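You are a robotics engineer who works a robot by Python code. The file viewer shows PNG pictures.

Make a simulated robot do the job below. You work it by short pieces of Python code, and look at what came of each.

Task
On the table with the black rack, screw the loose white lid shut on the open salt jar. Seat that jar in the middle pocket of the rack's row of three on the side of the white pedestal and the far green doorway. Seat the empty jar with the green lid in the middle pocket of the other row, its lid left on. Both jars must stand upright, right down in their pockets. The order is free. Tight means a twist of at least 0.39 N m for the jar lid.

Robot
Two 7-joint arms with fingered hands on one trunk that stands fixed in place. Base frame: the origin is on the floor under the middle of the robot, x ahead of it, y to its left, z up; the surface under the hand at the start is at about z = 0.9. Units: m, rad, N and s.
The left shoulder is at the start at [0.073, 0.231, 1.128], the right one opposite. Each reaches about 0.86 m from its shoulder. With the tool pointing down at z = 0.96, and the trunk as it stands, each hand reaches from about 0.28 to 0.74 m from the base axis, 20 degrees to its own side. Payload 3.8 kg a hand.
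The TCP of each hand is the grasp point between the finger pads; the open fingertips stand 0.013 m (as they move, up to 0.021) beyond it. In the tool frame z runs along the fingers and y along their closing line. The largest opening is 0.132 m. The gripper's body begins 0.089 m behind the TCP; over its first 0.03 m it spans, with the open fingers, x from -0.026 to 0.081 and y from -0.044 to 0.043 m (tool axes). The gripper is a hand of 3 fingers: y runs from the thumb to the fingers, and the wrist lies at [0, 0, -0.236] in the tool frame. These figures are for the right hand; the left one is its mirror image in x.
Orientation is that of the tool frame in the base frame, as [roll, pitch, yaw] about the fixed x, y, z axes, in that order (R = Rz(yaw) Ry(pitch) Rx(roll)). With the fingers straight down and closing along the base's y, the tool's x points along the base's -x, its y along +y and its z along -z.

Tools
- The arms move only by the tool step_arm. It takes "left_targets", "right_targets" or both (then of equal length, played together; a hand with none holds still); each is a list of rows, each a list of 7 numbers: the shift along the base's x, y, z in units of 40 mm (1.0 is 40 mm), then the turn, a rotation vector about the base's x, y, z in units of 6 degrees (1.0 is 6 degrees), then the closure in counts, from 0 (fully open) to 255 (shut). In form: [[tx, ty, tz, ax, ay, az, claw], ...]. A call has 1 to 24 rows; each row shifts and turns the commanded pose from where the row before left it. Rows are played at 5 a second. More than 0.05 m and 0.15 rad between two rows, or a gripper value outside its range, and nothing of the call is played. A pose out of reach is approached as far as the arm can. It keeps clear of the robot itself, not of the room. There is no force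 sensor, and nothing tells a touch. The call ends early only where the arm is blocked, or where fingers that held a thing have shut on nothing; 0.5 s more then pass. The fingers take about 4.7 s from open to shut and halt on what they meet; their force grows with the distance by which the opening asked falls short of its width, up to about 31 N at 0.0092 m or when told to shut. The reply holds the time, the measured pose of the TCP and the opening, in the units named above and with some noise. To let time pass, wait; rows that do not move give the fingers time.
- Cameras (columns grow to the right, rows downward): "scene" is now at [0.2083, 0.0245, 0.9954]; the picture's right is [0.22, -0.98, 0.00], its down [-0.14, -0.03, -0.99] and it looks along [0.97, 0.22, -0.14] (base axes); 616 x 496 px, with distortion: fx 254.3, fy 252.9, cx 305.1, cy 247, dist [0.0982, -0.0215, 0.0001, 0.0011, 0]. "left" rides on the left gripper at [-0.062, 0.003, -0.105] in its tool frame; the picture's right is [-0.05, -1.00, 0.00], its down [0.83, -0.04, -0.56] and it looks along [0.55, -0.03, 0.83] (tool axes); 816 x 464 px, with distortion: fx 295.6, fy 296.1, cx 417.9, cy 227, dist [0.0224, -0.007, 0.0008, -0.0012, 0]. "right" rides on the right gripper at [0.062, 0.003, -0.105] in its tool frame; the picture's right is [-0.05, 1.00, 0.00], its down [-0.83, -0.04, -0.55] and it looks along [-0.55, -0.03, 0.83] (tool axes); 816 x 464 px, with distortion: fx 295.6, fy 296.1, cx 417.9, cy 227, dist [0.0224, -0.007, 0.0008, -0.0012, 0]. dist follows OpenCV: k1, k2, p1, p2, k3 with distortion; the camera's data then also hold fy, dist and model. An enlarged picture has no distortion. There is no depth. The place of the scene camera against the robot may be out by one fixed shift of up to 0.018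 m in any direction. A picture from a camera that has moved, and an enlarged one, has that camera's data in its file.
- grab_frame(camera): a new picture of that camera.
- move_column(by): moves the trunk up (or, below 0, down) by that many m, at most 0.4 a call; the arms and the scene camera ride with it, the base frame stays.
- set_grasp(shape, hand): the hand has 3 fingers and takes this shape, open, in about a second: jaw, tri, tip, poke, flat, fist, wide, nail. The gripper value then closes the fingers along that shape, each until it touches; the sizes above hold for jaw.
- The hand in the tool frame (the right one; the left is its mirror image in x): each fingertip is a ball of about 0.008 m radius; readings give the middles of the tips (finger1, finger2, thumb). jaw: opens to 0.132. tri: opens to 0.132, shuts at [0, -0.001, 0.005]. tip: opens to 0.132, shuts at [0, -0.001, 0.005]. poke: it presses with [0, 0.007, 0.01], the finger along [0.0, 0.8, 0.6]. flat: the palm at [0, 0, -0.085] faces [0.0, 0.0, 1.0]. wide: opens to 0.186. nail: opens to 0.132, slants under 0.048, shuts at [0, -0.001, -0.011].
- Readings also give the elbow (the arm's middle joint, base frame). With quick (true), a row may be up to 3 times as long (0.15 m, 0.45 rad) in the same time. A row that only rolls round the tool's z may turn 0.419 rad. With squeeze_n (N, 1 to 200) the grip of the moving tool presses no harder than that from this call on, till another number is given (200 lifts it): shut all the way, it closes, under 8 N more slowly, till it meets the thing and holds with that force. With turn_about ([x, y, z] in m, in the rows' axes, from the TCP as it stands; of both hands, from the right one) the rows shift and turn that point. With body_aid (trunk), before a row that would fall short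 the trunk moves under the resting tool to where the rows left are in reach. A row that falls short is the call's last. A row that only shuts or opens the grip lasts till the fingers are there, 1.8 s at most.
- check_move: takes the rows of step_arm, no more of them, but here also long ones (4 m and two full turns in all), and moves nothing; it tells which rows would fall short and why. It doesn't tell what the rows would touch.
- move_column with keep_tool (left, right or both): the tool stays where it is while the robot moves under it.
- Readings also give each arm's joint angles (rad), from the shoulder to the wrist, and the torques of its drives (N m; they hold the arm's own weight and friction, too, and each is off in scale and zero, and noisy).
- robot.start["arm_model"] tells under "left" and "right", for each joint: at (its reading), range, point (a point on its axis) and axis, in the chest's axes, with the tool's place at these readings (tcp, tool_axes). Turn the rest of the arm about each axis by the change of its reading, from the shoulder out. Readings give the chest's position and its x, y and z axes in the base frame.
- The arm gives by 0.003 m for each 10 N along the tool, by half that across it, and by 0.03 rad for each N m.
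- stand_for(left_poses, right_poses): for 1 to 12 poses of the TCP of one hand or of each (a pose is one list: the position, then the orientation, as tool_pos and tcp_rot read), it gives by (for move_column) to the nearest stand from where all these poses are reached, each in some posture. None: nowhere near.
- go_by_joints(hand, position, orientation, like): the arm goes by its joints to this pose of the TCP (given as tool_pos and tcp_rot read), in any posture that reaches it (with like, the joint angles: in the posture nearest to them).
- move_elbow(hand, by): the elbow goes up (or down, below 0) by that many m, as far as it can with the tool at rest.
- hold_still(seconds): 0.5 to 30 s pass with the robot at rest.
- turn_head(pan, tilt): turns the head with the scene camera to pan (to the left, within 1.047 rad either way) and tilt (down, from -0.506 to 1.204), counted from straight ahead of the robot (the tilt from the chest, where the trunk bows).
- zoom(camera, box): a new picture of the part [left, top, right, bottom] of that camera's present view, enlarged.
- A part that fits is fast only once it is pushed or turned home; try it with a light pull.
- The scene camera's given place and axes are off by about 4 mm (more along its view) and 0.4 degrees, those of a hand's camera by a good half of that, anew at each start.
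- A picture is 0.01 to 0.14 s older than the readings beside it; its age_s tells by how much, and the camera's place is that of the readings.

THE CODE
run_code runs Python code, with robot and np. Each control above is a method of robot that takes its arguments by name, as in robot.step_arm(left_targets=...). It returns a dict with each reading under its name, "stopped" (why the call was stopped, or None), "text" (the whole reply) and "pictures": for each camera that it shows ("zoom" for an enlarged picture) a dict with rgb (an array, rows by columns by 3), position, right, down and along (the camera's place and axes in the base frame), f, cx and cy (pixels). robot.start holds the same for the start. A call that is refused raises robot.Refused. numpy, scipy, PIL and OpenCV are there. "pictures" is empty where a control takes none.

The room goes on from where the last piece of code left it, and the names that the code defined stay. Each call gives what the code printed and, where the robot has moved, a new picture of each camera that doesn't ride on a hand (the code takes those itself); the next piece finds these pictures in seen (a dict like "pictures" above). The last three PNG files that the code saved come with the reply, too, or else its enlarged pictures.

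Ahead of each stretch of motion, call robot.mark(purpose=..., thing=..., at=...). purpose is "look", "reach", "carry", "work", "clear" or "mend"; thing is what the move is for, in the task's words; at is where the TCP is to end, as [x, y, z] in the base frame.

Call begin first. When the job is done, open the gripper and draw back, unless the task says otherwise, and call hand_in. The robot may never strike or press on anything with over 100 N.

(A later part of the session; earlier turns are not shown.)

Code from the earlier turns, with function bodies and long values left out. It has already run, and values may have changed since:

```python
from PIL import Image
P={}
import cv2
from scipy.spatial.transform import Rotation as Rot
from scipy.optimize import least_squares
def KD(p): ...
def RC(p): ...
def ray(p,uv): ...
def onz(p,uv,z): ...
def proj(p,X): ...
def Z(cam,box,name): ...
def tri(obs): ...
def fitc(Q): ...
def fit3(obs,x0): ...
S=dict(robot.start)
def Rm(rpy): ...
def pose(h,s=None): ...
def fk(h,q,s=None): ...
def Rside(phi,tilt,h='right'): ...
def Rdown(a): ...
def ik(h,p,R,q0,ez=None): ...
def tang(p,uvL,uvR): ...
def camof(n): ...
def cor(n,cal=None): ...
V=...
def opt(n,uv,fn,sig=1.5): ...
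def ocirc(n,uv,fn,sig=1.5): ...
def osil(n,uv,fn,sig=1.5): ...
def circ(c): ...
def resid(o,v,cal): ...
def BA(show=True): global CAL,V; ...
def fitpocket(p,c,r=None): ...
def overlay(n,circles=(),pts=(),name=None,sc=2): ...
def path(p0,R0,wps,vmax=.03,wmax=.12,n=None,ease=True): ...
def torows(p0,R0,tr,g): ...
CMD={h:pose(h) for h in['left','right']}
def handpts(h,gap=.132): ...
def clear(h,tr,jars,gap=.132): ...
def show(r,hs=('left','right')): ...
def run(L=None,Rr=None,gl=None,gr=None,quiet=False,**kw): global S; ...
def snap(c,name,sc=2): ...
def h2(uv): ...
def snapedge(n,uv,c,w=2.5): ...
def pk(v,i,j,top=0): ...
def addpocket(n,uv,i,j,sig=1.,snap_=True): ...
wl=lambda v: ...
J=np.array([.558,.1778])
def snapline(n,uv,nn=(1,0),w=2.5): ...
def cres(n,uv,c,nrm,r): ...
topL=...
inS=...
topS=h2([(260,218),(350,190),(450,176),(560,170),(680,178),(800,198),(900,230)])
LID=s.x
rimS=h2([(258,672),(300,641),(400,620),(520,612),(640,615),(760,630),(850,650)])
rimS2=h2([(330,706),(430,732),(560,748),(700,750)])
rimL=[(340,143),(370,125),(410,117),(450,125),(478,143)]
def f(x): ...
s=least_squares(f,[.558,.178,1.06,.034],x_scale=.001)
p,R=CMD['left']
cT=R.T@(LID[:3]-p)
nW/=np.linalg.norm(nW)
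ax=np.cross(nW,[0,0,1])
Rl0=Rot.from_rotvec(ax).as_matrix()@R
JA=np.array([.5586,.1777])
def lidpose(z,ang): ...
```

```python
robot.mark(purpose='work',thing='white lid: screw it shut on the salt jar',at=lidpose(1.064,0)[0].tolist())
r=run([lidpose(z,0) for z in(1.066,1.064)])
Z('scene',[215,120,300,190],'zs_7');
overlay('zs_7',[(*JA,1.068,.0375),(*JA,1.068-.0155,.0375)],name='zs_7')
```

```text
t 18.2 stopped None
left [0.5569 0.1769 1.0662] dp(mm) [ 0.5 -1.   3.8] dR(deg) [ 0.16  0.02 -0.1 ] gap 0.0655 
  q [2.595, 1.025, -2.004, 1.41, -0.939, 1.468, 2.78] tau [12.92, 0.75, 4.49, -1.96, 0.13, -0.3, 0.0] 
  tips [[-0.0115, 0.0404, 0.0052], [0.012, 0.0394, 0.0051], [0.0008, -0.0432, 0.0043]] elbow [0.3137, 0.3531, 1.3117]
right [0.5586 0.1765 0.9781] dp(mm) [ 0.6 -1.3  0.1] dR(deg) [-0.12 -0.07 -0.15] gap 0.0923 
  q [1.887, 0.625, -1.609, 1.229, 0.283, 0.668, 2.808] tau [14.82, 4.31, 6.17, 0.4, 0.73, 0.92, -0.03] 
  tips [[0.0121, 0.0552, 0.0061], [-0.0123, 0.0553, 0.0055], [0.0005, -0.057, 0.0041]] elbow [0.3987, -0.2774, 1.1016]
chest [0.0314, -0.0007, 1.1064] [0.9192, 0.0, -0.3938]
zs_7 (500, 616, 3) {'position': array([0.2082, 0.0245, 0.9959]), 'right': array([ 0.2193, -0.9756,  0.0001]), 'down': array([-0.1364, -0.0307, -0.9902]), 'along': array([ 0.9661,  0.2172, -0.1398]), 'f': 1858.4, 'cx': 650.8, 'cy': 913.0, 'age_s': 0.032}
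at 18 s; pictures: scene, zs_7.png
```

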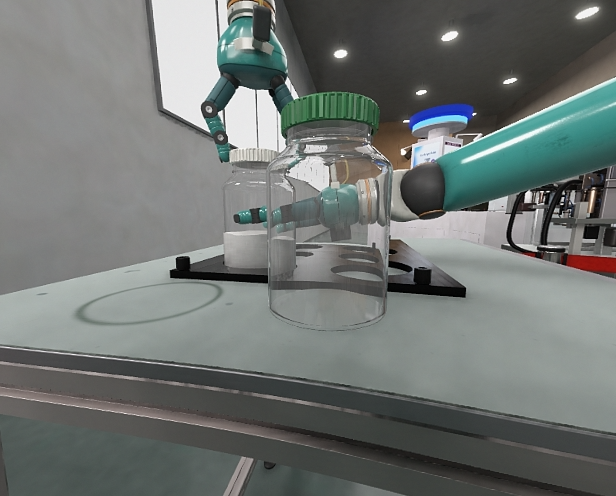

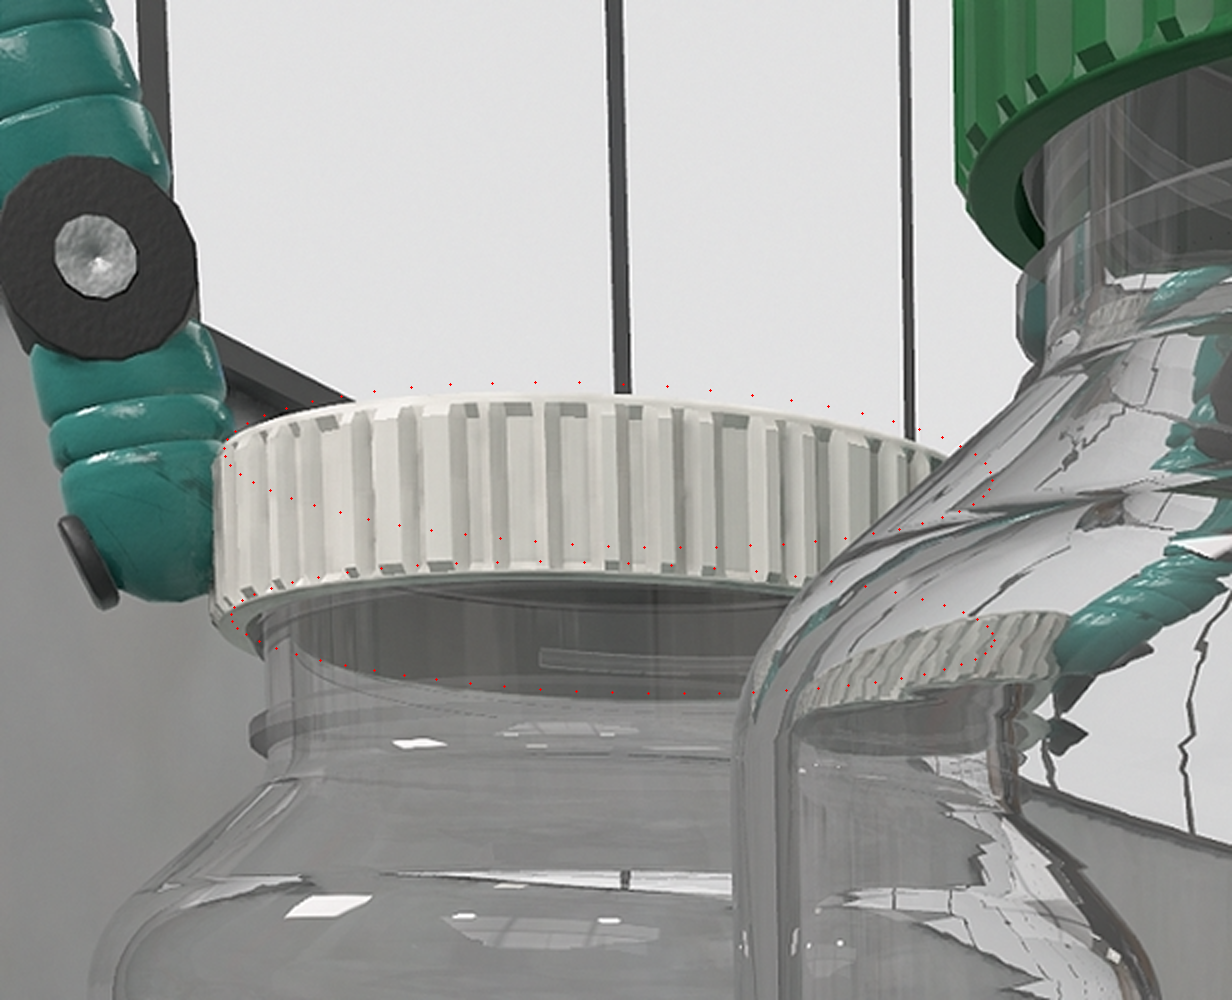

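```python
ANG=0
def turn(to,z0,z1,step=8):
    global ANG
    n=int(np.ceil(abs(to-ANG)/step))
    r=run([lidpose(z,a) for z,a in zip(np.linspace(z0,z1,n+1)[1:],np.linspace(ANG,to,n+1)[1:])]);ANG=to;return r
def avg(n=8):
    rs=[robot.grab_frame(camera='scene') for _ in range(n)]
    if 'left_joint torques' not in rs[0]: print(rs[0].keys());return
    for h in('left','right'):
        T=np.array([r[h+'_joint torques'] for r in rs]);print(h,'tau',T.mean(0).round(2),T.std(0).round(2),'pos',np.mean([r[h+'_tool_pos'] for r in rs],0),'dR',np.mean([np.degrees(Rot.from_matrix(pose(h,r)[1]@CMD[h][1].T).as_rotvec()) for r in rs],0).round(2))
r=turn(192,1.064,1.063)
avg()
snap('right','fr8');Z('left',[310,20,530,300],'zl_8');Z('scene',[215,120,300,190],'zs_8');
overlay('zs_8',[(*JA,1.068,.0375),(*JA,1.068-.0155,.0375)],name='zs_8')
```

```text
t 23.5 stopped None
left [0.5599 0.1768 1.0633] dp(mm) [-0.8 -0.3  1.9] dR(deg) [-0.17 -0.17  0.54] gap 0.0655 
  q [2.306, 1.04, -1.534, 1.333, -1.148, 1.712, -0.489] tau [15.82, 1.95, 6.14, -2.91, -0.41, -0.71, -0.18] 
  tips [[-0.0115, 0.0404, 0.0052], [0.0118, 0.0411, 0.0048], [0.0008, -0.0432, 0.0043]] elbow [0.3408, 0.3684, 1.2513]
right [0.5598 0.1749 0.9788] dp(mm) [ 1.8 -2.9  0.8] dR(deg) [-0.18  0.01 -0.43] gap 0.0923 
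  q [1.888, 0.627, -1.609, 1.23, 0.284, 0.665, 2.81] tau [15.08, 3.7, 6.46, 0.74, 0.51, 1.43, -0.08] 
  tips [[0.012, 0.0552, 0.0055], [-0.0123, 0.0553, 0.0055], [0.0005, -0.057, 0.0041]] elbow [0.3987, -0.2774, 1.1016]
chest [0.0315, -0.0005, 1.106] [0.9189, -0.0001, -0.3946]
dict_keys(['stopped', 'text', 'taken', 'pictures'])
zl_8 (459, 816, 3) {'position': array([0.6214, 0.1983, 1.167 ]), 'right': array([ 0.3327, -0.943 , -0.0021]), 'down': array([-0.7678, -0.2723,  0.58  ]), 'along': array([-0.5476, -0.1913, -0.8147]), 'f': 488.4, 'cx': 404.2, 'cy': 338.8, 'age_s': 0.03}
zs_8 (500, 616, 3) {'position': array([0.2081, 0.0246, 0.9955]), 'right': array([ 0.2193, -0.9757,  0.0002]), 'down': array([-0.1363, -0.0309, -0.9902]), 'along': array([ 0.9661,  0.2171, -0.1398]), 'f': 1858.4, 'cx': 650.8, 'cy': 913.0, 'age_s': 0.028}
at 23 s; pictures: scene, fr8.png, zl_8.png, zs_8.png
```

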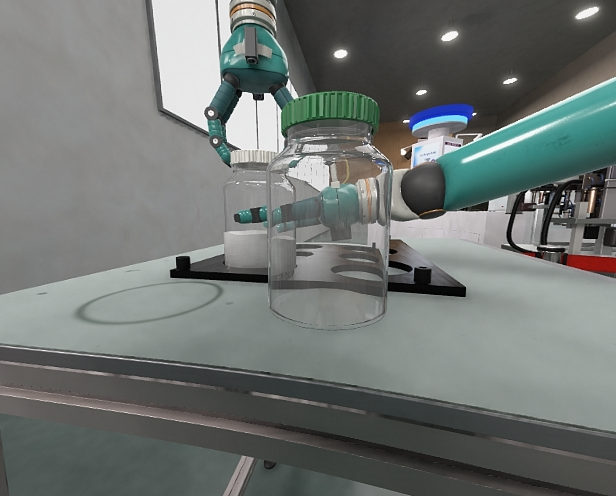

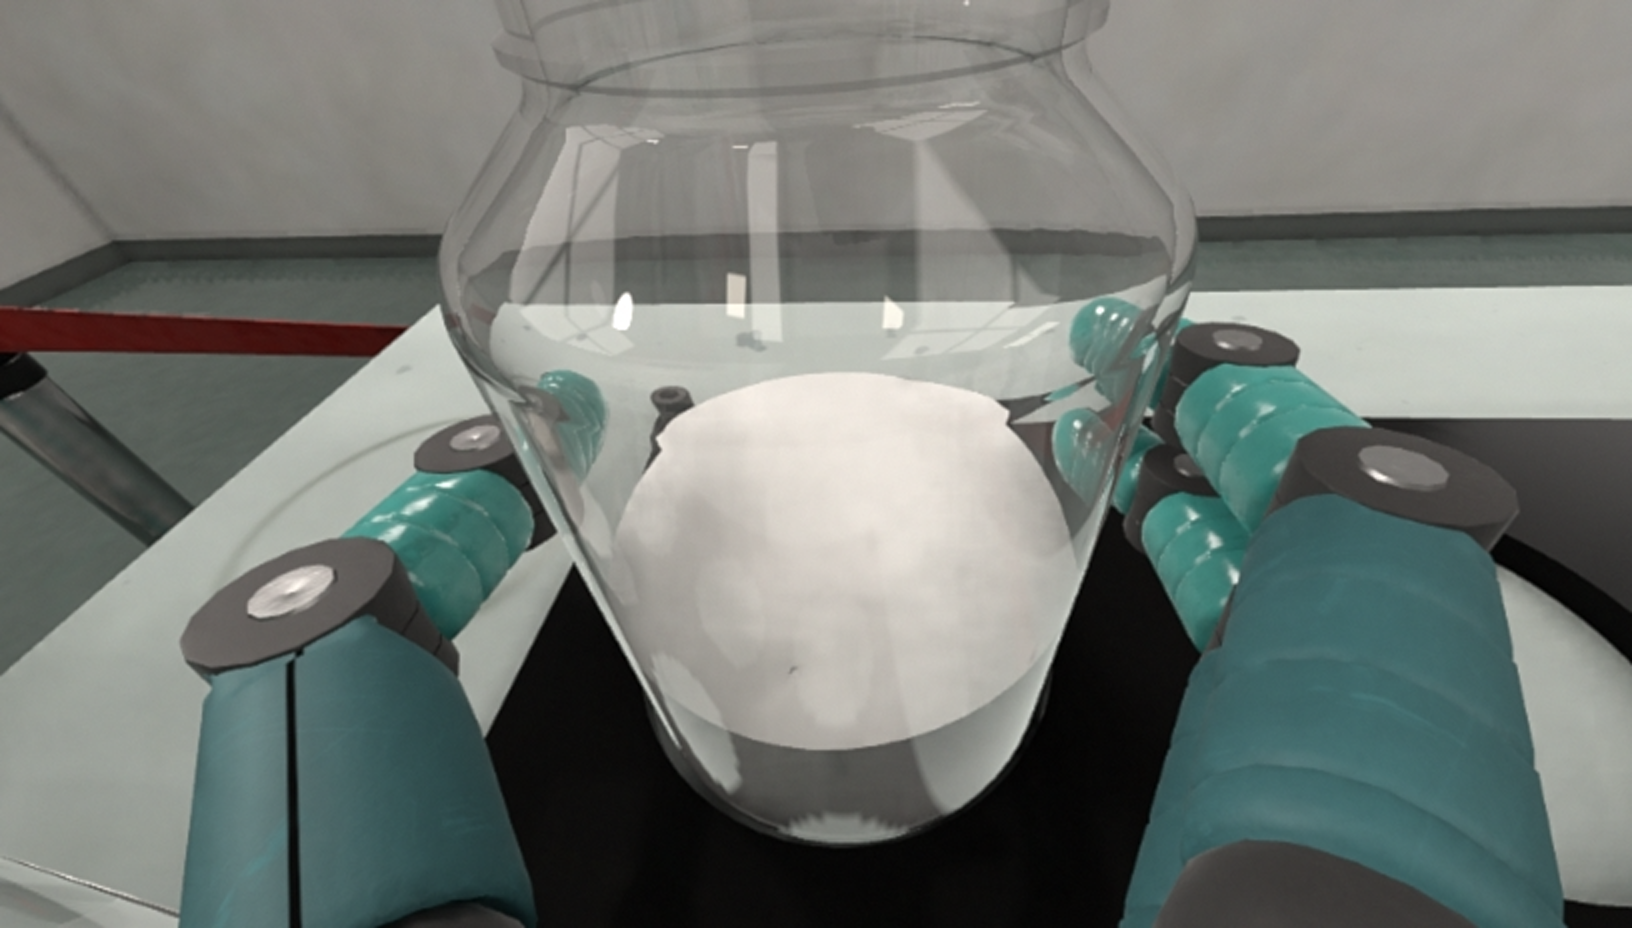

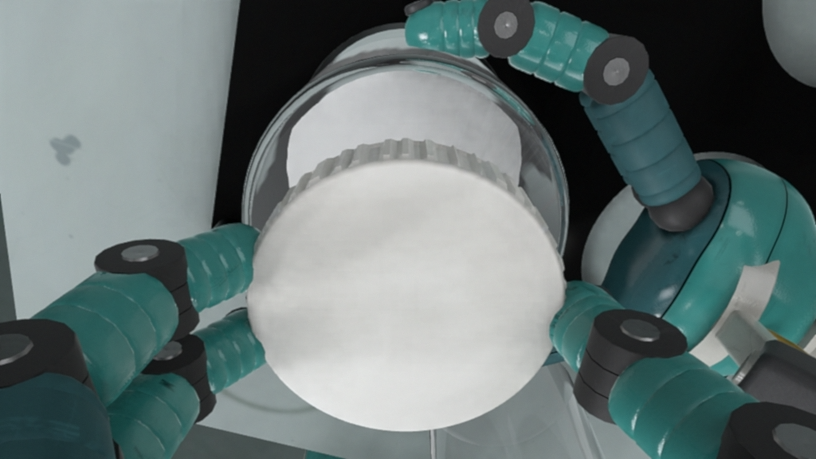

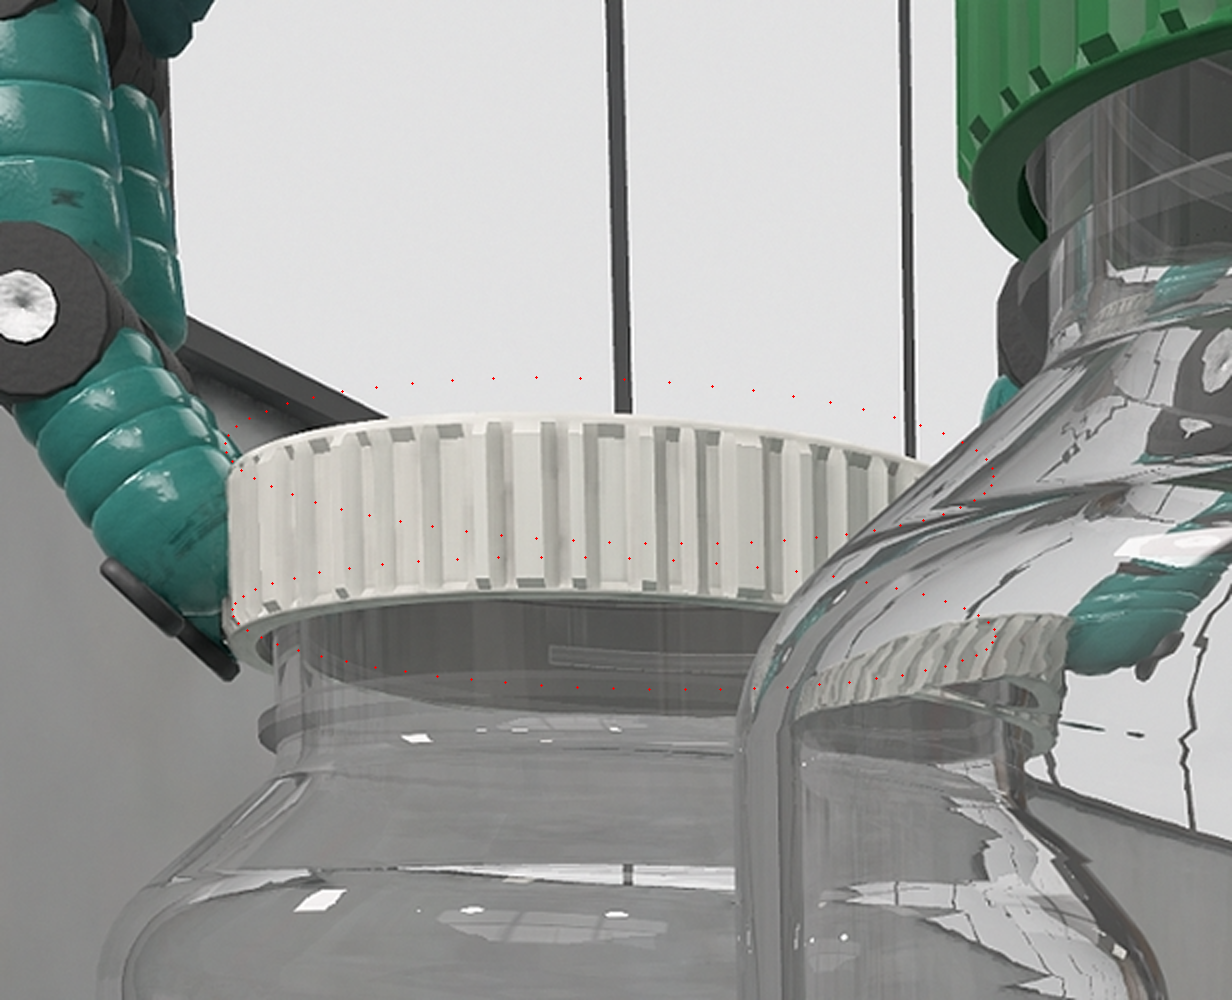

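```python
off=Rl0@cT;cT=Rl0.T@np.array([.0012,.0006,off[2]]);JA=np.array([.5580,.1779])
def lag(): return np.degrees(Rot.from_matrix(pose('left')[1]@CMD['left'][1].T).as_rotvec())[2]
r=turn(270,1.063,1.0622)
z=1.0622
while ANG<330 and S['left_joint torques'][6]>-.35 and lag()<1.2 and not S['stopped']:
    r=turn(ANG+20,z,z-.0002);z-=.0002
print(ANG,[l for l in r['text'].split('\n') if 'allow' in l])
snap('right','fr9');Z('left',[310,20,530,300],'zl_9');Z('scene',[215,120,300,190],'zs_9');
overlay('zs_9',[(*JA,1.063,.0375),(*JA,1.063-.0155,.0375)],name='zs_9')
```

```text
t 25.9 stopped None
left [0.5587 0.1767 1.0621] dp(mm) [0.1 0.  1.5] dR(deg) [-0.2   0.13  0.09] gap 0.0655 
  q [2.236, 1.031, -1.415, 1.361, -1.241, 1.77, -1.812] tau [15.5, 3.41, 5.92, -1.26, -0.28, -0.34, -0.14] 
  tips [[-0.0115, 0.0404, 0.0052], [0.0118, 0.0411, 0.0048], [0.0008, -0.0432, 0.0043]] elbow [0.3467, 0.3735, 1.2404]
right [0.5594 0.1751 0.9787] dp(mm) [ 1.4 -2.7  0.7] dR(deg) [-0.01 -0.01 -0.04] gap 0.0918 
  q [1.883, 0.623, -1.609, 1.227, 0.284, 0.667, 2.806] tau [15.65, 3.95, 6.15, 0.94, 0.57, 1.04, -0.04] 
  tips [[0.012, 0.0552, 0.0055], [-0.0114, 0.0564, 0.0044], [0.0005, -0.057, 0.0041]] elbow [0.3987, -0.2774, 1.1016]
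chest [0.0315, -0.0001, 1.1062] [0.9198, 0.0, -0.3925]
t 27.0 stopped None
left [0.5585 0.1766 1.0618] dp(mm) [0.3 0.  1.4] dR(deg) [ 0.03  0.22 -0.08] gap 0.0655 
  q [2.213, 1.03, -1.375, 1.372, -1.271, 1.785, -2.149] tau [15.43, 1.9, 5.8, -1.35, 0.15, -0.59, -0.12] 
  tips [[-0.0115, 0.0404, 0.0052], [0.0118, 0.0411, 0.0048], [0.0008, -0.0432, 0.0043]] elbow [0.3484, 0.3719, 1.2331]
right [0.5594 0.1751 0.9787] dp(mm) [ 1.4 -2.7  0.7] dR(deg) [-0.01 -0.02 -0.04] gap 0.0918 
  q [1.883, 0.623, -1.609, 1.229, 0.283, 0.667, 2.806] tau [14.71, 3.94, 6.62, 0.68, 0.65, 1.06, -0.04] 
  tips [[0.012, 0.0552, 0.0055], [-0.0114, 0.0564, 0.0044], [0.0005, -0.057, 0.0041]] elbow [0.3987, -0.2774, 1.1016]
chest [0.0314, 0.0001, 1.1062] [0.9198, -0.0001, -0.3925]
t 27.9 stopped None
left [0.5583 0.1767 1.0616] dp(mm) [0.6 0.1 1.4] dR(deg) [0.23 0.53 0.05] gap 0.0656 
  q [2.19, 1.031, -1.335, 1.384, -1.295, 1.799, -2.482] tau [14.89, 2.62, 6.04, -0.72, 0.0, -0.57, -0.11] 
  tips [[-0.0115, 0.0404, 0.0052], [0.0118, 0.0411, 0.0048], [0.0008, -0.0432, 0.0043]] elbow [0.3491, 0.3739, 1.2277]
right [0.5594 0.1751 0.9787] dp(mm) [ 1.4 -2.7  0.7] dR(deg) [-0.01 -0.02 -0.04] gap 0.0918 
  q [1.883, 0.623, -1.609, 1.227, 0.283, 0.667, 2.806] tau [14.99, 3.25, 6.61, 0.72, 0.56, 1.15, -0.04] 
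  tips [[0.012, 0.0552, 0.0055], [-0.0114, 0.0564, 0.0044], [0.0005, -0.057, 0.0041]] elbow [0.3987, -0.2774, 1.1016]
chest [0.0313, 0.0002, 1.1062] [0.9198, -0.0001, -0.3924]
t 28.8 stopped None
left [0.5567 0.1766 1.063 ] dp(mm) [-0.6 -0.2  3. ] dR(deg) [0.16 0.15 0.27] gap 0.0656 
  q [2.204, 1.045, -1.34, 1.405, -1.293, 1.785, -2.822] tau [15.36, 2.04, 6.17, -0.97, 0.05, -0.7, -0.13] 
  tips [[-0.0115, 0.0404, 0.0052], [0.0118, 0.0411, 0.0048], [0.0008, -0.0432, 0.0043]] elbow [0.3479, 0.3793, 1.2255]
right [0.5593 0.1751 0.9787] dp(mm) [ 1.3 -2.7  0.7] dR(deg) [-0.01 -0.02 -0.04] gap 0.092 
  q [1.894, 0.63, -1.609, 1.237, 0.283, 0.661, 2.81] tau [14.66, 3.99, 6.7, 0.86, 0.62, 1.0, -0.05] 
  tips [[0.012, 0.0552, 0.0055], [-0.012, 0.0548, 0.0047], [0.0005, -0.057, 0.0041]] elbow [0.3981, -0.2795, 1.1024]
chest [0.0327, 0.0001, 1.104] [0.9176, 0.0, -0.3974]
330 ["left joints allow a turn about the tool's z of: [0.175, -6.109]"]
zl_9 (459, 816, 3) {'position': array([0.5266, 0.1206, 1.1648]), 'right': array([-0.8773,  0.48  , -0.0032]), 'down': array([0.3883, 0.7136, 0.5831]), 'along': array([ 0.2822,  0.5102, -0.8124]), 'f': 488.4, 'cx': 404.2, 'cy': 338.8, 'age_s': 0.042}
zs_9 (500, 616, 3) {'position': array([0.208 , 0.0246, 0.9939]), 'right': array([ 0.2193, -0.9757,  0.0001]), 'down': array([-0.1365, -0.0308, -0.9902]), 'along': array([ 0.9661,  0.2172, -0.1399]), 'f': 1858.4, 'cx': 650.8, 'cy': 913.0, 'age_s': 0.04}
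at 29 s; pictures: scene, fr9.png, zl_9.png, zs_9.png
```

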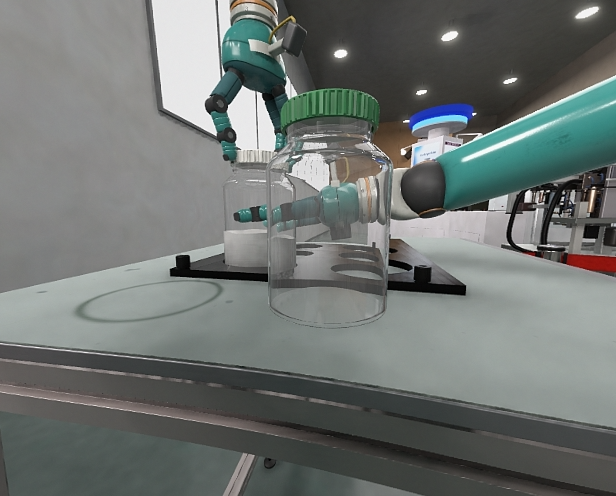

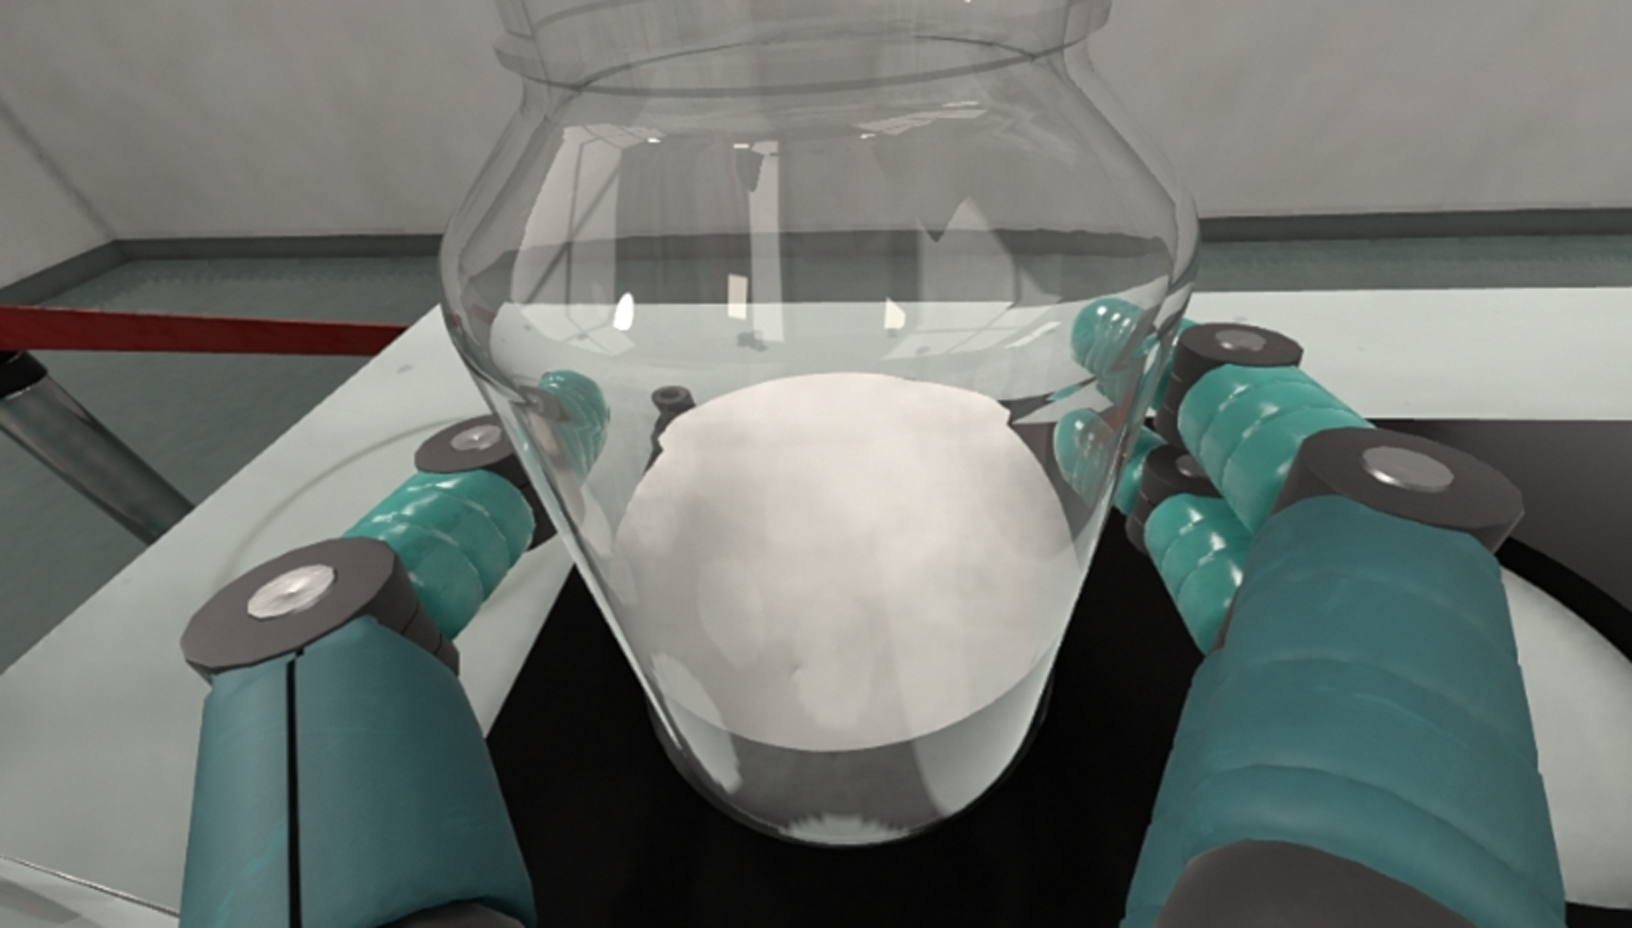

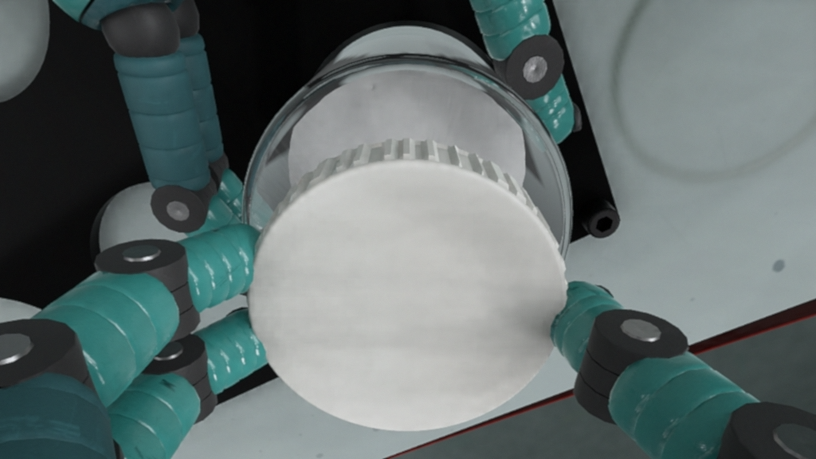

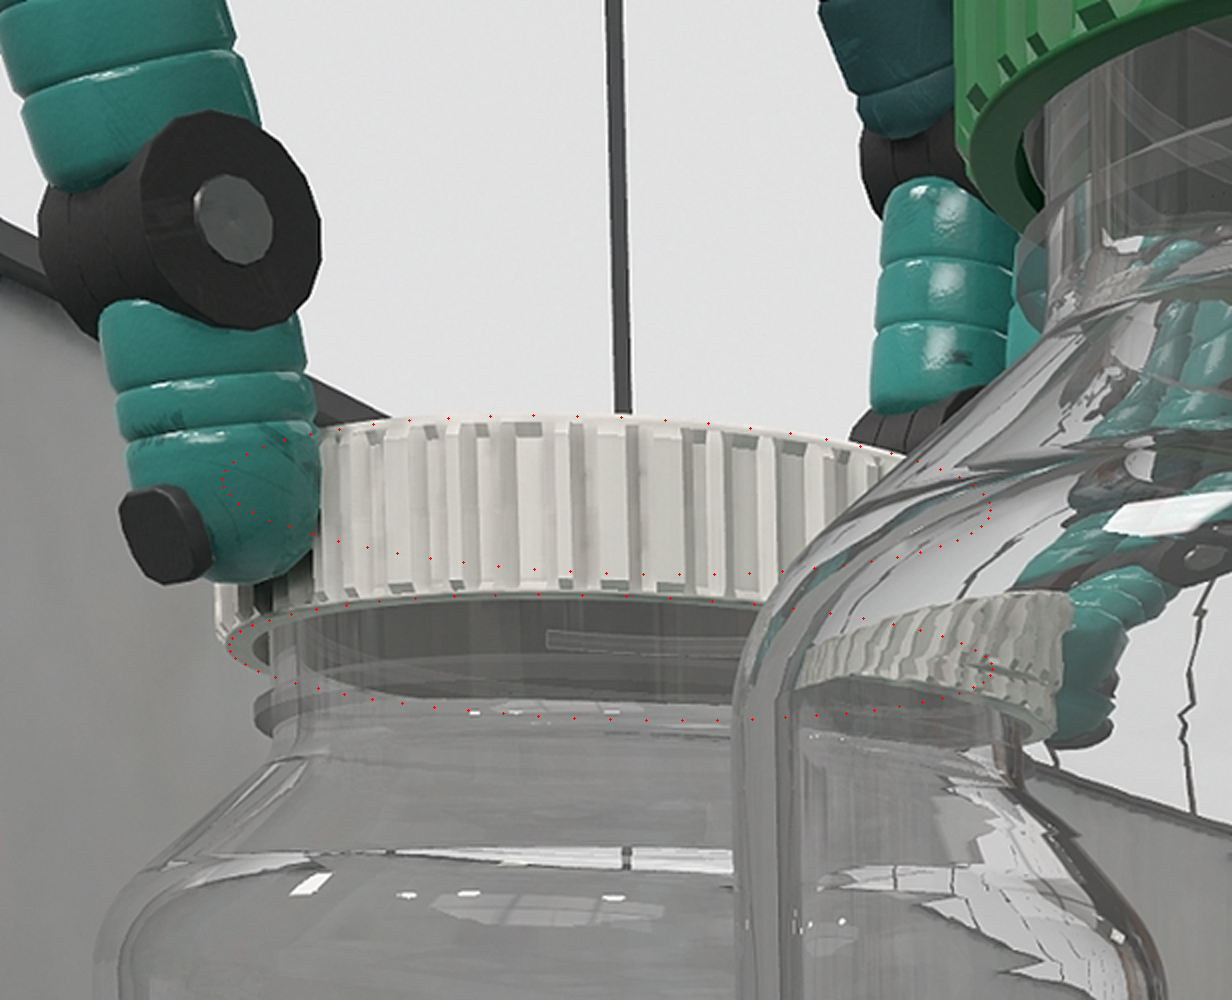

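```python
robot.mark(purpose='work',thing='white lid: grip anew to go on turning',at=lidpose(1.0635,230)[0].tolist())
r=run([CMD['left']],gl=76)
r=turn(230,1.0635,1.0635,step=8.4)
Z('left',[310,20,530,300],'zl_10');Z('scene',[205,110,310,200],'zs_10');
```

```text
t 30.2 stopped None
left [0.5581 0.1758 1.0615] dp(mm) [ 0.8 -1.   1.5] dR(deg) [ 0.09 -0.08  0.15] gap 0.0916 
  q [2.203, 1.047, -1.34, 1.408, -1.293, 1.78, -2.819] tau [16.65, 3.83, 6.44, -1.26, 0.04, -0.02, -0.02] 
  tips [[-0.0126, 0.0538, 0.0046], [0.012, 0.054, 0.0063], [0.0, -0.0551, 0.0044]] elbow [0.3466, 0.3751, 1.2299]
right [0.5593 0.1751 0.9787] dp(mm) [ 1.3 -2.7  0.7] dR(deg) [-0.01 -0.02 -0.04] gap 0.0919 
  q [1.894, 0.63, -1.609, 1.237, 0.283, 0.661, 2.81] tau [15.13, 4.33, 7.02, -0.25, 0.71, 0.88, -0.03] 
  tips [[0.012, 0.0552, 0.0055], [-0.012, 0.0548, 0.0047], [0.0005, -0.057, 0.0041]] elbow [0.3981, -0.2795, 1.1024]
chest [0.0329, -0.0, 1.104] [0.9175, 0.0, -0.3977]
t 33.0 stopped None
left [0.5586 0.177  1.0642] dp(mm) [-0.6 -0.4  2.3] dR(deg) [-0.1   0.16  0.37] gap 0.092 
  q [2.265, 1.028, -1.464, 1.332, -1.199, 1.756, -1.136] tau [16.69, 2.55, 5.77, -1.91, 0.07, -0.03, -0.04] 
  tips [[-0.0126, 0.0538, 0.0046], [0.0119, 0.0537, 0.0054], [0.0, -0.0551, 0.0044]] elbow [0.3474, 0.3645, 1.2411]
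right [0.5593 0.175  0.9787] dp(mm) [ 1.3 -2.8  0.7] dR(deg) [-0.01 -0.02 -0.04] gap 0.0919 
  q [1.887, 0.627, -1.609, 1.23, 0.283, 0.665, 2.808] tau [15.19, 4.38, 6.45, 0.12, 0.6, 0.81, 0.02] 
  tips [[0.012, 0.0552, 0.0055], [-0.012, 0.0548, 0.0047], [0.0005, -0.057, 0.0041]] elbow [0.3977, -0.2774, 1.1021]
chest [0.0323, -0.0004, 1.1061] [0.919, 0.0, -0.3943]
zl_10 (459, 816, 3) {'position': array([0.6222, 0.1556, 1.1668]), 'right': array([-0.3207, -0.9471, -0.0039]), 'down': array([-0.7712,  0.2587,  0.5816]), 'along': array([-0.5499,  0.1896, -0.8135]), 'f': 488.4, 'cx': 404.2, 'cy': 338.8, 'age_s': 0.052}
zs_10 (500, 616, 3) {'position': array([0.2085, 0.0245, 0.9957]), 'right': array([ 0.2193, -0.9756,  0.    ]), 'down': array([-0.1367, -0.0307, -0.9901]), 'along': array([ 0.966 ,  0.2172, -0.1401]), 'f': 1448.6, 'cx': 574.8, 'cy': 765.1, 'age_s': 0.05}
at 33 s; pictures: scene, zl_10.png, zs_10.png
```

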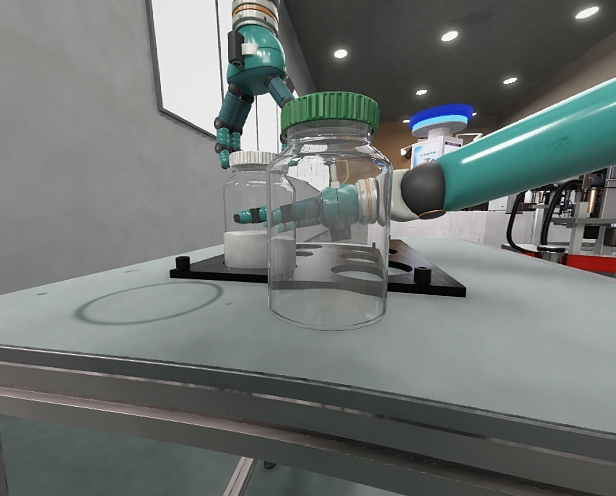

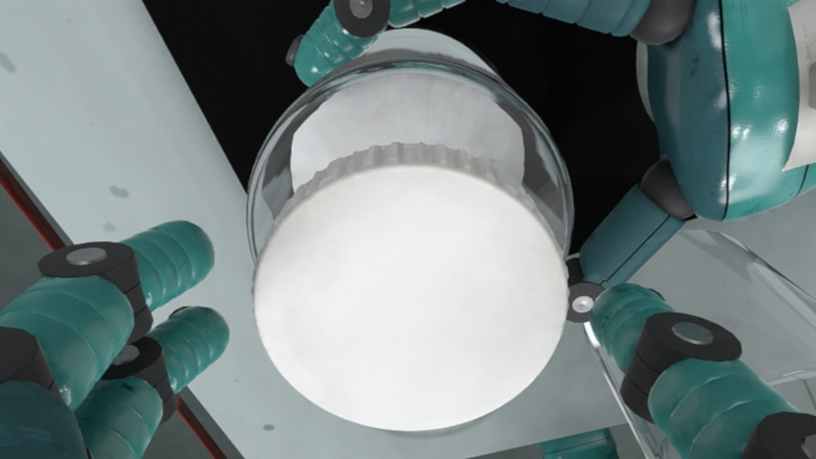

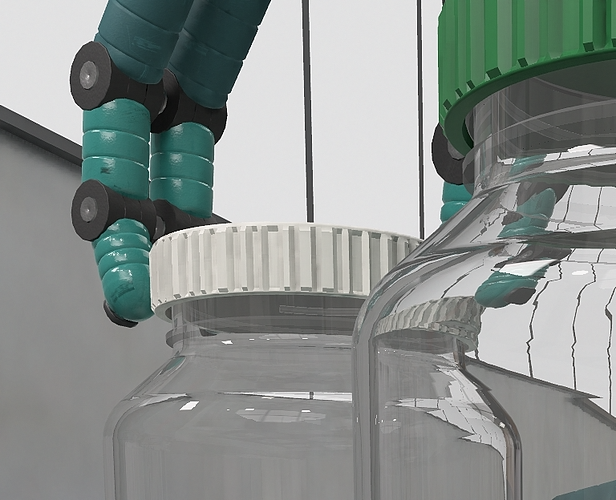

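```python
robot.mark(purpose='work',thing='white lid: tighten',at=lidpose(1.061,270)[0].tolist())
r=run([lidpose(1.061,230)]*2,gl=[90,255])
Z('left',[310,20,530,300],'zl_11a')
while ANG<325 and S['left_joint torques'][6]>-.3 and lag()<1.2 and not S['stopped']:
    r=turn(ANG+12,1.061,1.061);print('ANG',ANG)
snap('right','fr11');Z('left',[310,20,530,300],'zl_11');Z('scene',[215,120,300,190],'zs_11');
overlay('zs_11',[(*JA,1.063,.0375),(*JA,1.063-.0155,.0375)],name='zs_11')
```

```text
t 34.8 stopped None
left [0.5599 0.1772 1.0599] dp(mm) [ 0.7 -0.2  0.5] dR(deg) [-0.1   0.16  0.25] gap 0.0657 
  q [2.26, 1.028, -1.464, 1.335, -1.203, 1.751, -1.136] tau [17.11, 2.96, 6.08, -1.57, 0.06, 0.25, -0.08] 
  tips [[-0.0122, 0.0394, 0.0052], [0.0123, 0.0403, 0.0051], [-0.0004, -0.0437, 0.0035]] elbow [0.3478, 0.367, 1.2435]
right [0.5593 0.175  0.9787] dp(mm) [ 1.3 -2.8  0.7] dR(deg) [-0.01 -0.02 -0.04] gap 0.0919 
  q [1.887, 0.627, -1.609, 1.232, 0.283, 0.665, 2.808] tau [15.14, 5.11, 6.26, 0.32, 0.65, 0.7, 0.02] 
  tips [[0.012, 0.0552, 0.0055], [-0.012, 0.0548, 0.0047], [0.0005, -0.057, 0.0041]] elbow [0.3977, -0.2774, 1.1021]
chest [0.0324, -0.0005, 1.1061] [0.9189, 0.0, -0.3944]
zl_11a (459, 816, 3) {'position': array([0.6232, 0.155 , 1.1629]), 'right': array([-0.322 , -0.9467, -0.0033]), 'down': array([-0.7698,  0.2598,  0.583 ]), 'along': array([-0.5511,  0.1902, -0.8125]), 'f': 488.4, 'cx': 404.2, 'cy': 338.8, 'age_s': 0.04}
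t 35.6 stopped None
left [0.5596 0.1769 1.0597] dp(mm) [ 0.5 -0.2  0.3] dR(deg) [-0.06  0.18  0.39] gap 0.0657 
  q [2.262, 1.028, -1.47, 1.34, -1.206, 1.749, -1.337] tau [16.94, 2.72, 6.52, -1.17, -0.05, 0.14, -0.4] 
  tips [[-0.0122, 0.0394, 0.0052], [0.0123, 0.0403, 0.0051], [-0.0004, -0.0437, 0.0035]] elbow [0.3436, 0.3675, 1.2459]
right [0.5569 0.1761 0.9761] dp(mm) [-1.1 -1.7 -1.9] dR(deg) [-0.01 -0.02 -0.44] gap 0.0916 
  q [1.885, 0.628, -1.607, 1.237, 0.284, 0.656, 2.805] tau [14.71, 5.3, 6.43, -0.34, 0.68, 0.66, -0.1] 
  tips [[0.012, 0.0552, 0.0055], [-0.012, 0.0548, 0.0047], [0.0005, -0.057, 0.0041]] elbow [0.3995, -0.2794, 1.1021]
chest [0.032, -0.0004, 1.1065] [0.9193, 0.0, -0.3935]
ANG 242
zl_11 (459, 816, 3) {'position': array([0.6172, 0.1434, 1.1634]), 'right': array([-0.5095, -0.8604, -0.005 ]), 'down': array([-0.7013,  0.4119,  0.5818]), 'along': array([-0.4985,  0.2999, -0.8134]), 'f': 488.4, 'cx': 404.2, 'cy': 338.8, 'age_s': 0.042}
zs_11 (500, 616, 3) {'position': array([0.2084, 0.0245, 0.9962]), 'right': array([ 0.2193, -0.9756,  0.    ]), 'down': array([-0.1366, -0.0307, -0.9902]), 'along': array([ 0.966 ,  0.2172, -0.14  ]), 'f': 1858.4, 'cx': 650.8, 'cy': 913.0, 'age_s': 0.04}
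at 36 s; pictures: scene, fr11.png, zl_11.png, zs_11.png
```

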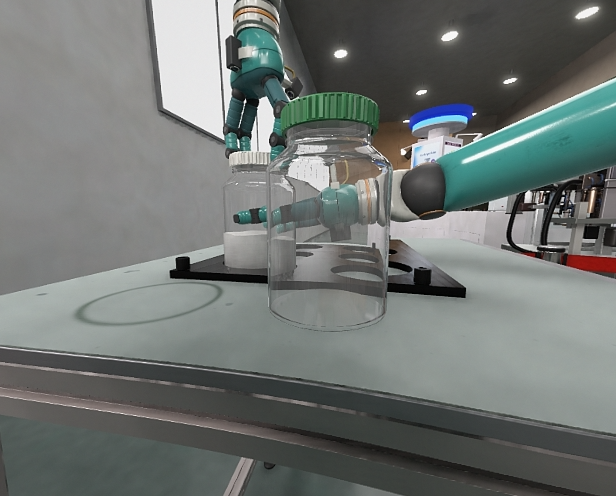

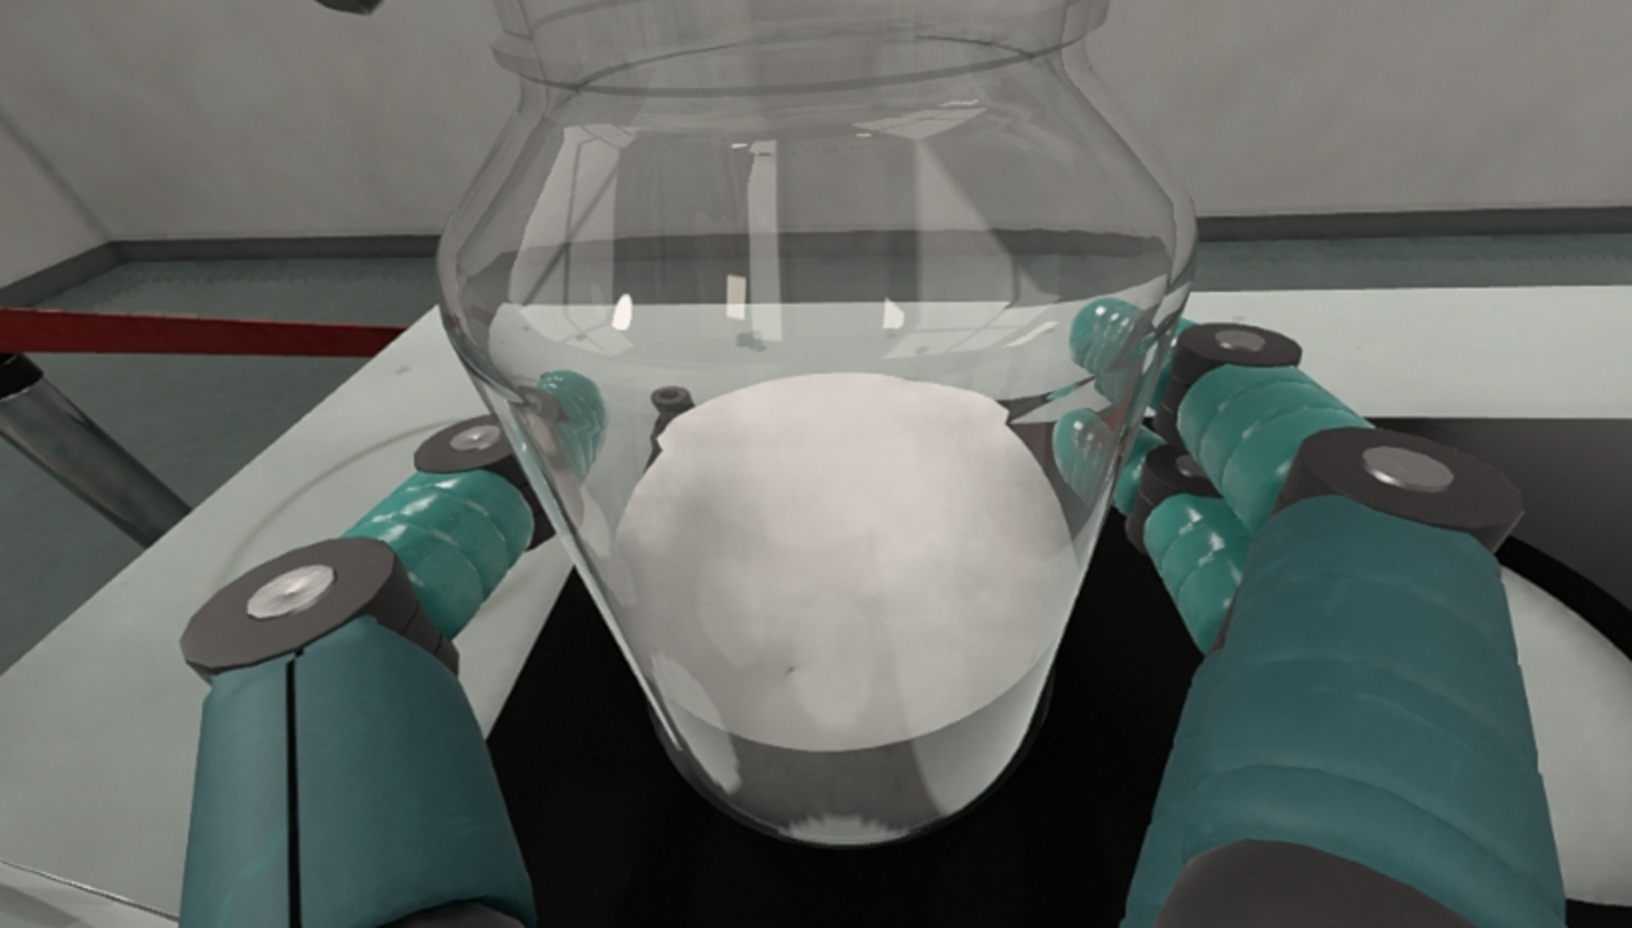

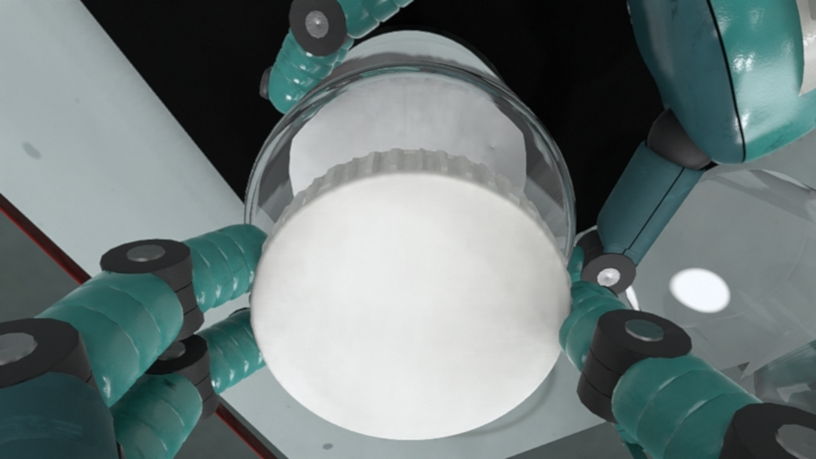

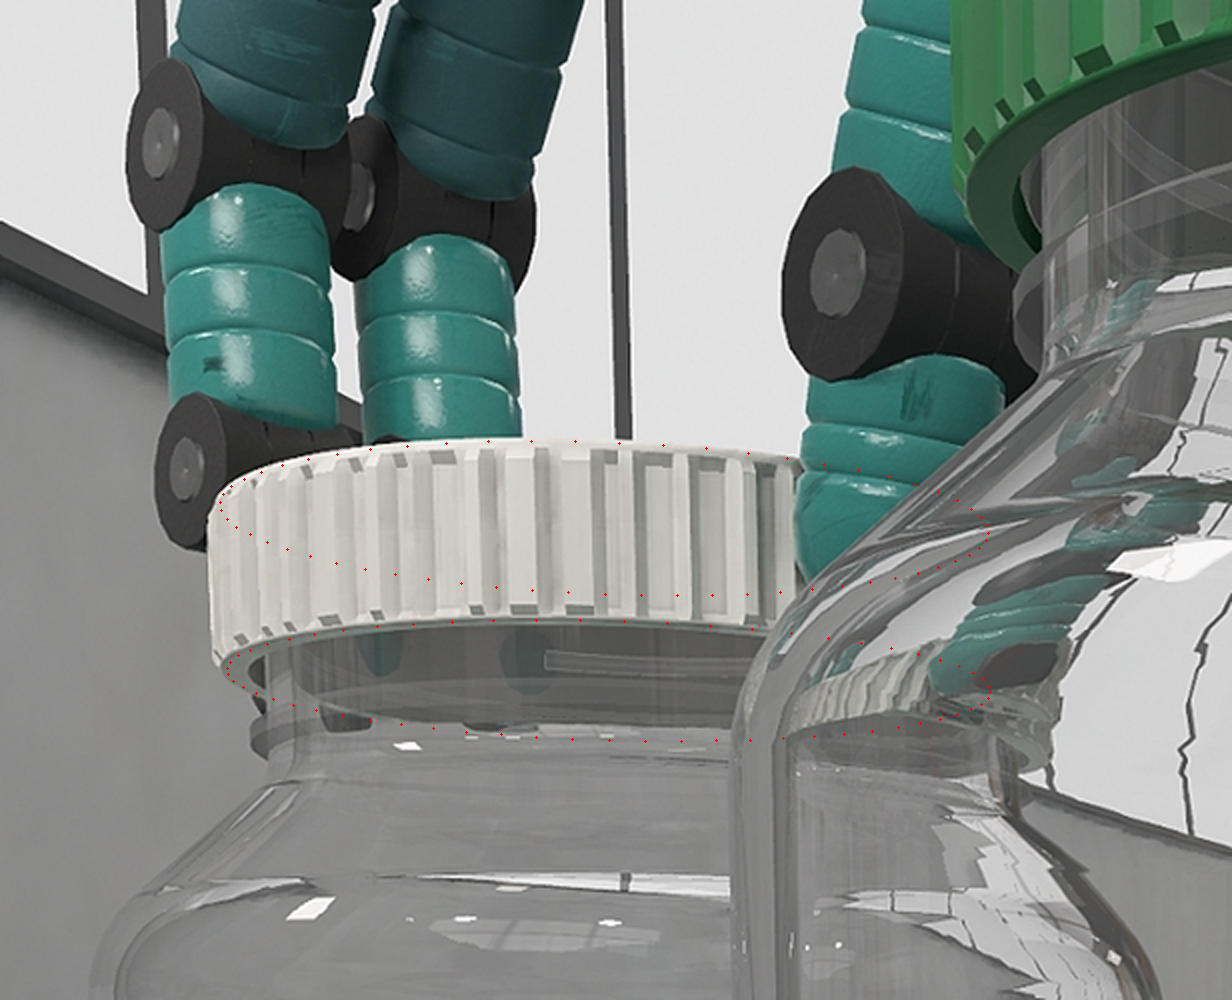

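```python
while ANG<266 and S['left_joint torques'][6]>-.68 and not S['stopped']:
    r=turn(ANG+6,1.061,1.061);print('ANG',ANG)
snap('right','fr12');Z('left',[310,20,530,300],'zl_12');Z('scene',[215,120,300,190],'zs_12');
overlay('zs_12',[(*JA,1.063,.0375),(*JA,1.063-.0155,.0375)],name='zs_12')
```

```text
t 36.2 stopped None
left [0.5595 0.1769 1.0597] dp(mm) [ 0.5 -0.1  0.3] dR(deg) [-0.12  0.1   0.95] gap 0.0657 
  q [2.255, 1.028, -1.457, 1.344, -1.215, 1.754, -1.431] tau [16.65, 2.8, 6.39, -1.24, -0.07, 0.05, -0.53] 
  tips [[-0.0122, 0.0394, 0.0052], [0.0123, 0.0403, 0.0051], [-0.0004, -0.0437, 0.0035]] elbow [0.3454, 0.3666, 1.2404]
right [0.5571 0.1762 0.9761] dp(mm) [-0.9 -1.6 -1.9] dR(deg) [-0.07 -0.02 -0.67] gap 0.0915 
  q [1.883, 0.628, -1.606, 1.241, 0.286, 0.649, 2.805] tau [14.76, 5.24, 6.67, 0.28, 0.63, 0.77, -0.04] 
  tips [[0.012, 0.0552, 0.0055], [-0.012, 0.0548, 0.0047], [0.0005, -0.057, 0.0041]] elbow [0.3995, -0.2794, 1.1021]
chest [0.0319, -0.0004, 1.1065] [0.9194, 0.0, -0.3934]
ANG 248
t 36.7 stopped None
left [0.5595 0.1769 1.0597] dp(mm) [ 0.6 -0.   0.3] dR(deg) [-0.03  0.11  0.99] gap 0.0658 
  q [2.248, 1.026, -1.443, 1.347, -1.225, 1.759, -1.529] tau [17.02, 2.62, 6.82, -1.07, -0.03, 0.07, -0.67] 
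  tips [[-0.0122, 0.0394, 0.0052], [0.0123, 0.0403, 0.0051], [-0.0004, -0.0437, 0.0035]] elbow [0.3454, 0.3693, 1.2415]
right [0.5574 0.1763 0.9761] dp(mm) [-0.6 -1.5 -1.9] dR(deg) [-0.07 -0.01 -0.78] gap 0.0908 
  q [1.883, 0.63, -1.606, 1.244, 0.288, 0.644, 2.803] tau [15.35, 5.02, 6.78, -0.1, 0.56, 0.92, -0.12] 
  tips [[0.012, 0.0552, 0.0055], [-0.012, 0.0548, 0.0047], [0.0005, -0.057, 0.0041]] elbow [0.3986, -0.2782, 1.101]
chest [0.0319, -0.0004, 1.1065] [0.9194, 0.0, -0.3934]
ANG 254
t 37.3 stopped None
left [0.56   0.1772 1.0607] dp(mm) [1.2 0.4 1.3] dR(deg) [0.03 0.15 1.09] gap 0.0658 
  q [2.241, 1.028, -1.431, 1.353, -1.234, 1.763, -1.627] tau [16.89, 2.54, 6.76, -1.45, 0.06, 0.14, -0.79] 
  tips [[-0.0119, 0.0402, 0.0054], [0.0123, 0.0403, 0.0051], [-0.0004, -0.0437, 0.0035]] elbow [0.3451, 0.3681, 1.2381]
right [0.5582 0.1771 0.9781] dp(mm) [ 0.2 -0.7  0.1] dR(deg) [-0.01 -0.02 -1.18] gap 0.0909 
  q [1.881, 0.632, -1.604, 1.25, 0.288, 0.637, 2.801] tau [14.48, 5.46, 6.39, -0.02, 0.49, 0.96, -0.2] 
  tips [[0.012, 0.0552, 0.0055], [-0.012, 0.0548, 0.0047], [0.0005, -0.057, 0.0041]] elbow [0.3977, -0.281, 1.1016]
chest [0.032, -0.0004, 1.1065] [0.9194, 0.0, -0.3934]
ANG 260
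zl_12 (459, 816, 3) {'position': array([0.603 , 0.1276, 1.1641]), 'right': array([-0.7419, -0.6705, -0.0039]), 'down': array([-0.5467,  0.6016,  0.5824]), 'along': array([-0.3881,  0.4343, -0.8129]), 'f': 488.4, 'cx': 404.2, 'cy': 338.8, 'age_s': 0.029}
zs_12 (500, 616, 3) {'position': array([0.2083, 0.0245, 0.9962]), 'right': array([ 0.2193, -0.9757,  0.    ]), 'down': array([-0.1365, -0.0307, -0.9902]), 'along': array([ 0.9661,  0.2172, -0.1399]), 'f': 1858.4, 'cx': 650.8, 'cy': 913.0, 'age_s': 0.027}
at 37 s; pictures: scene, fr12.png, zl_12.png, zs_12.png
```

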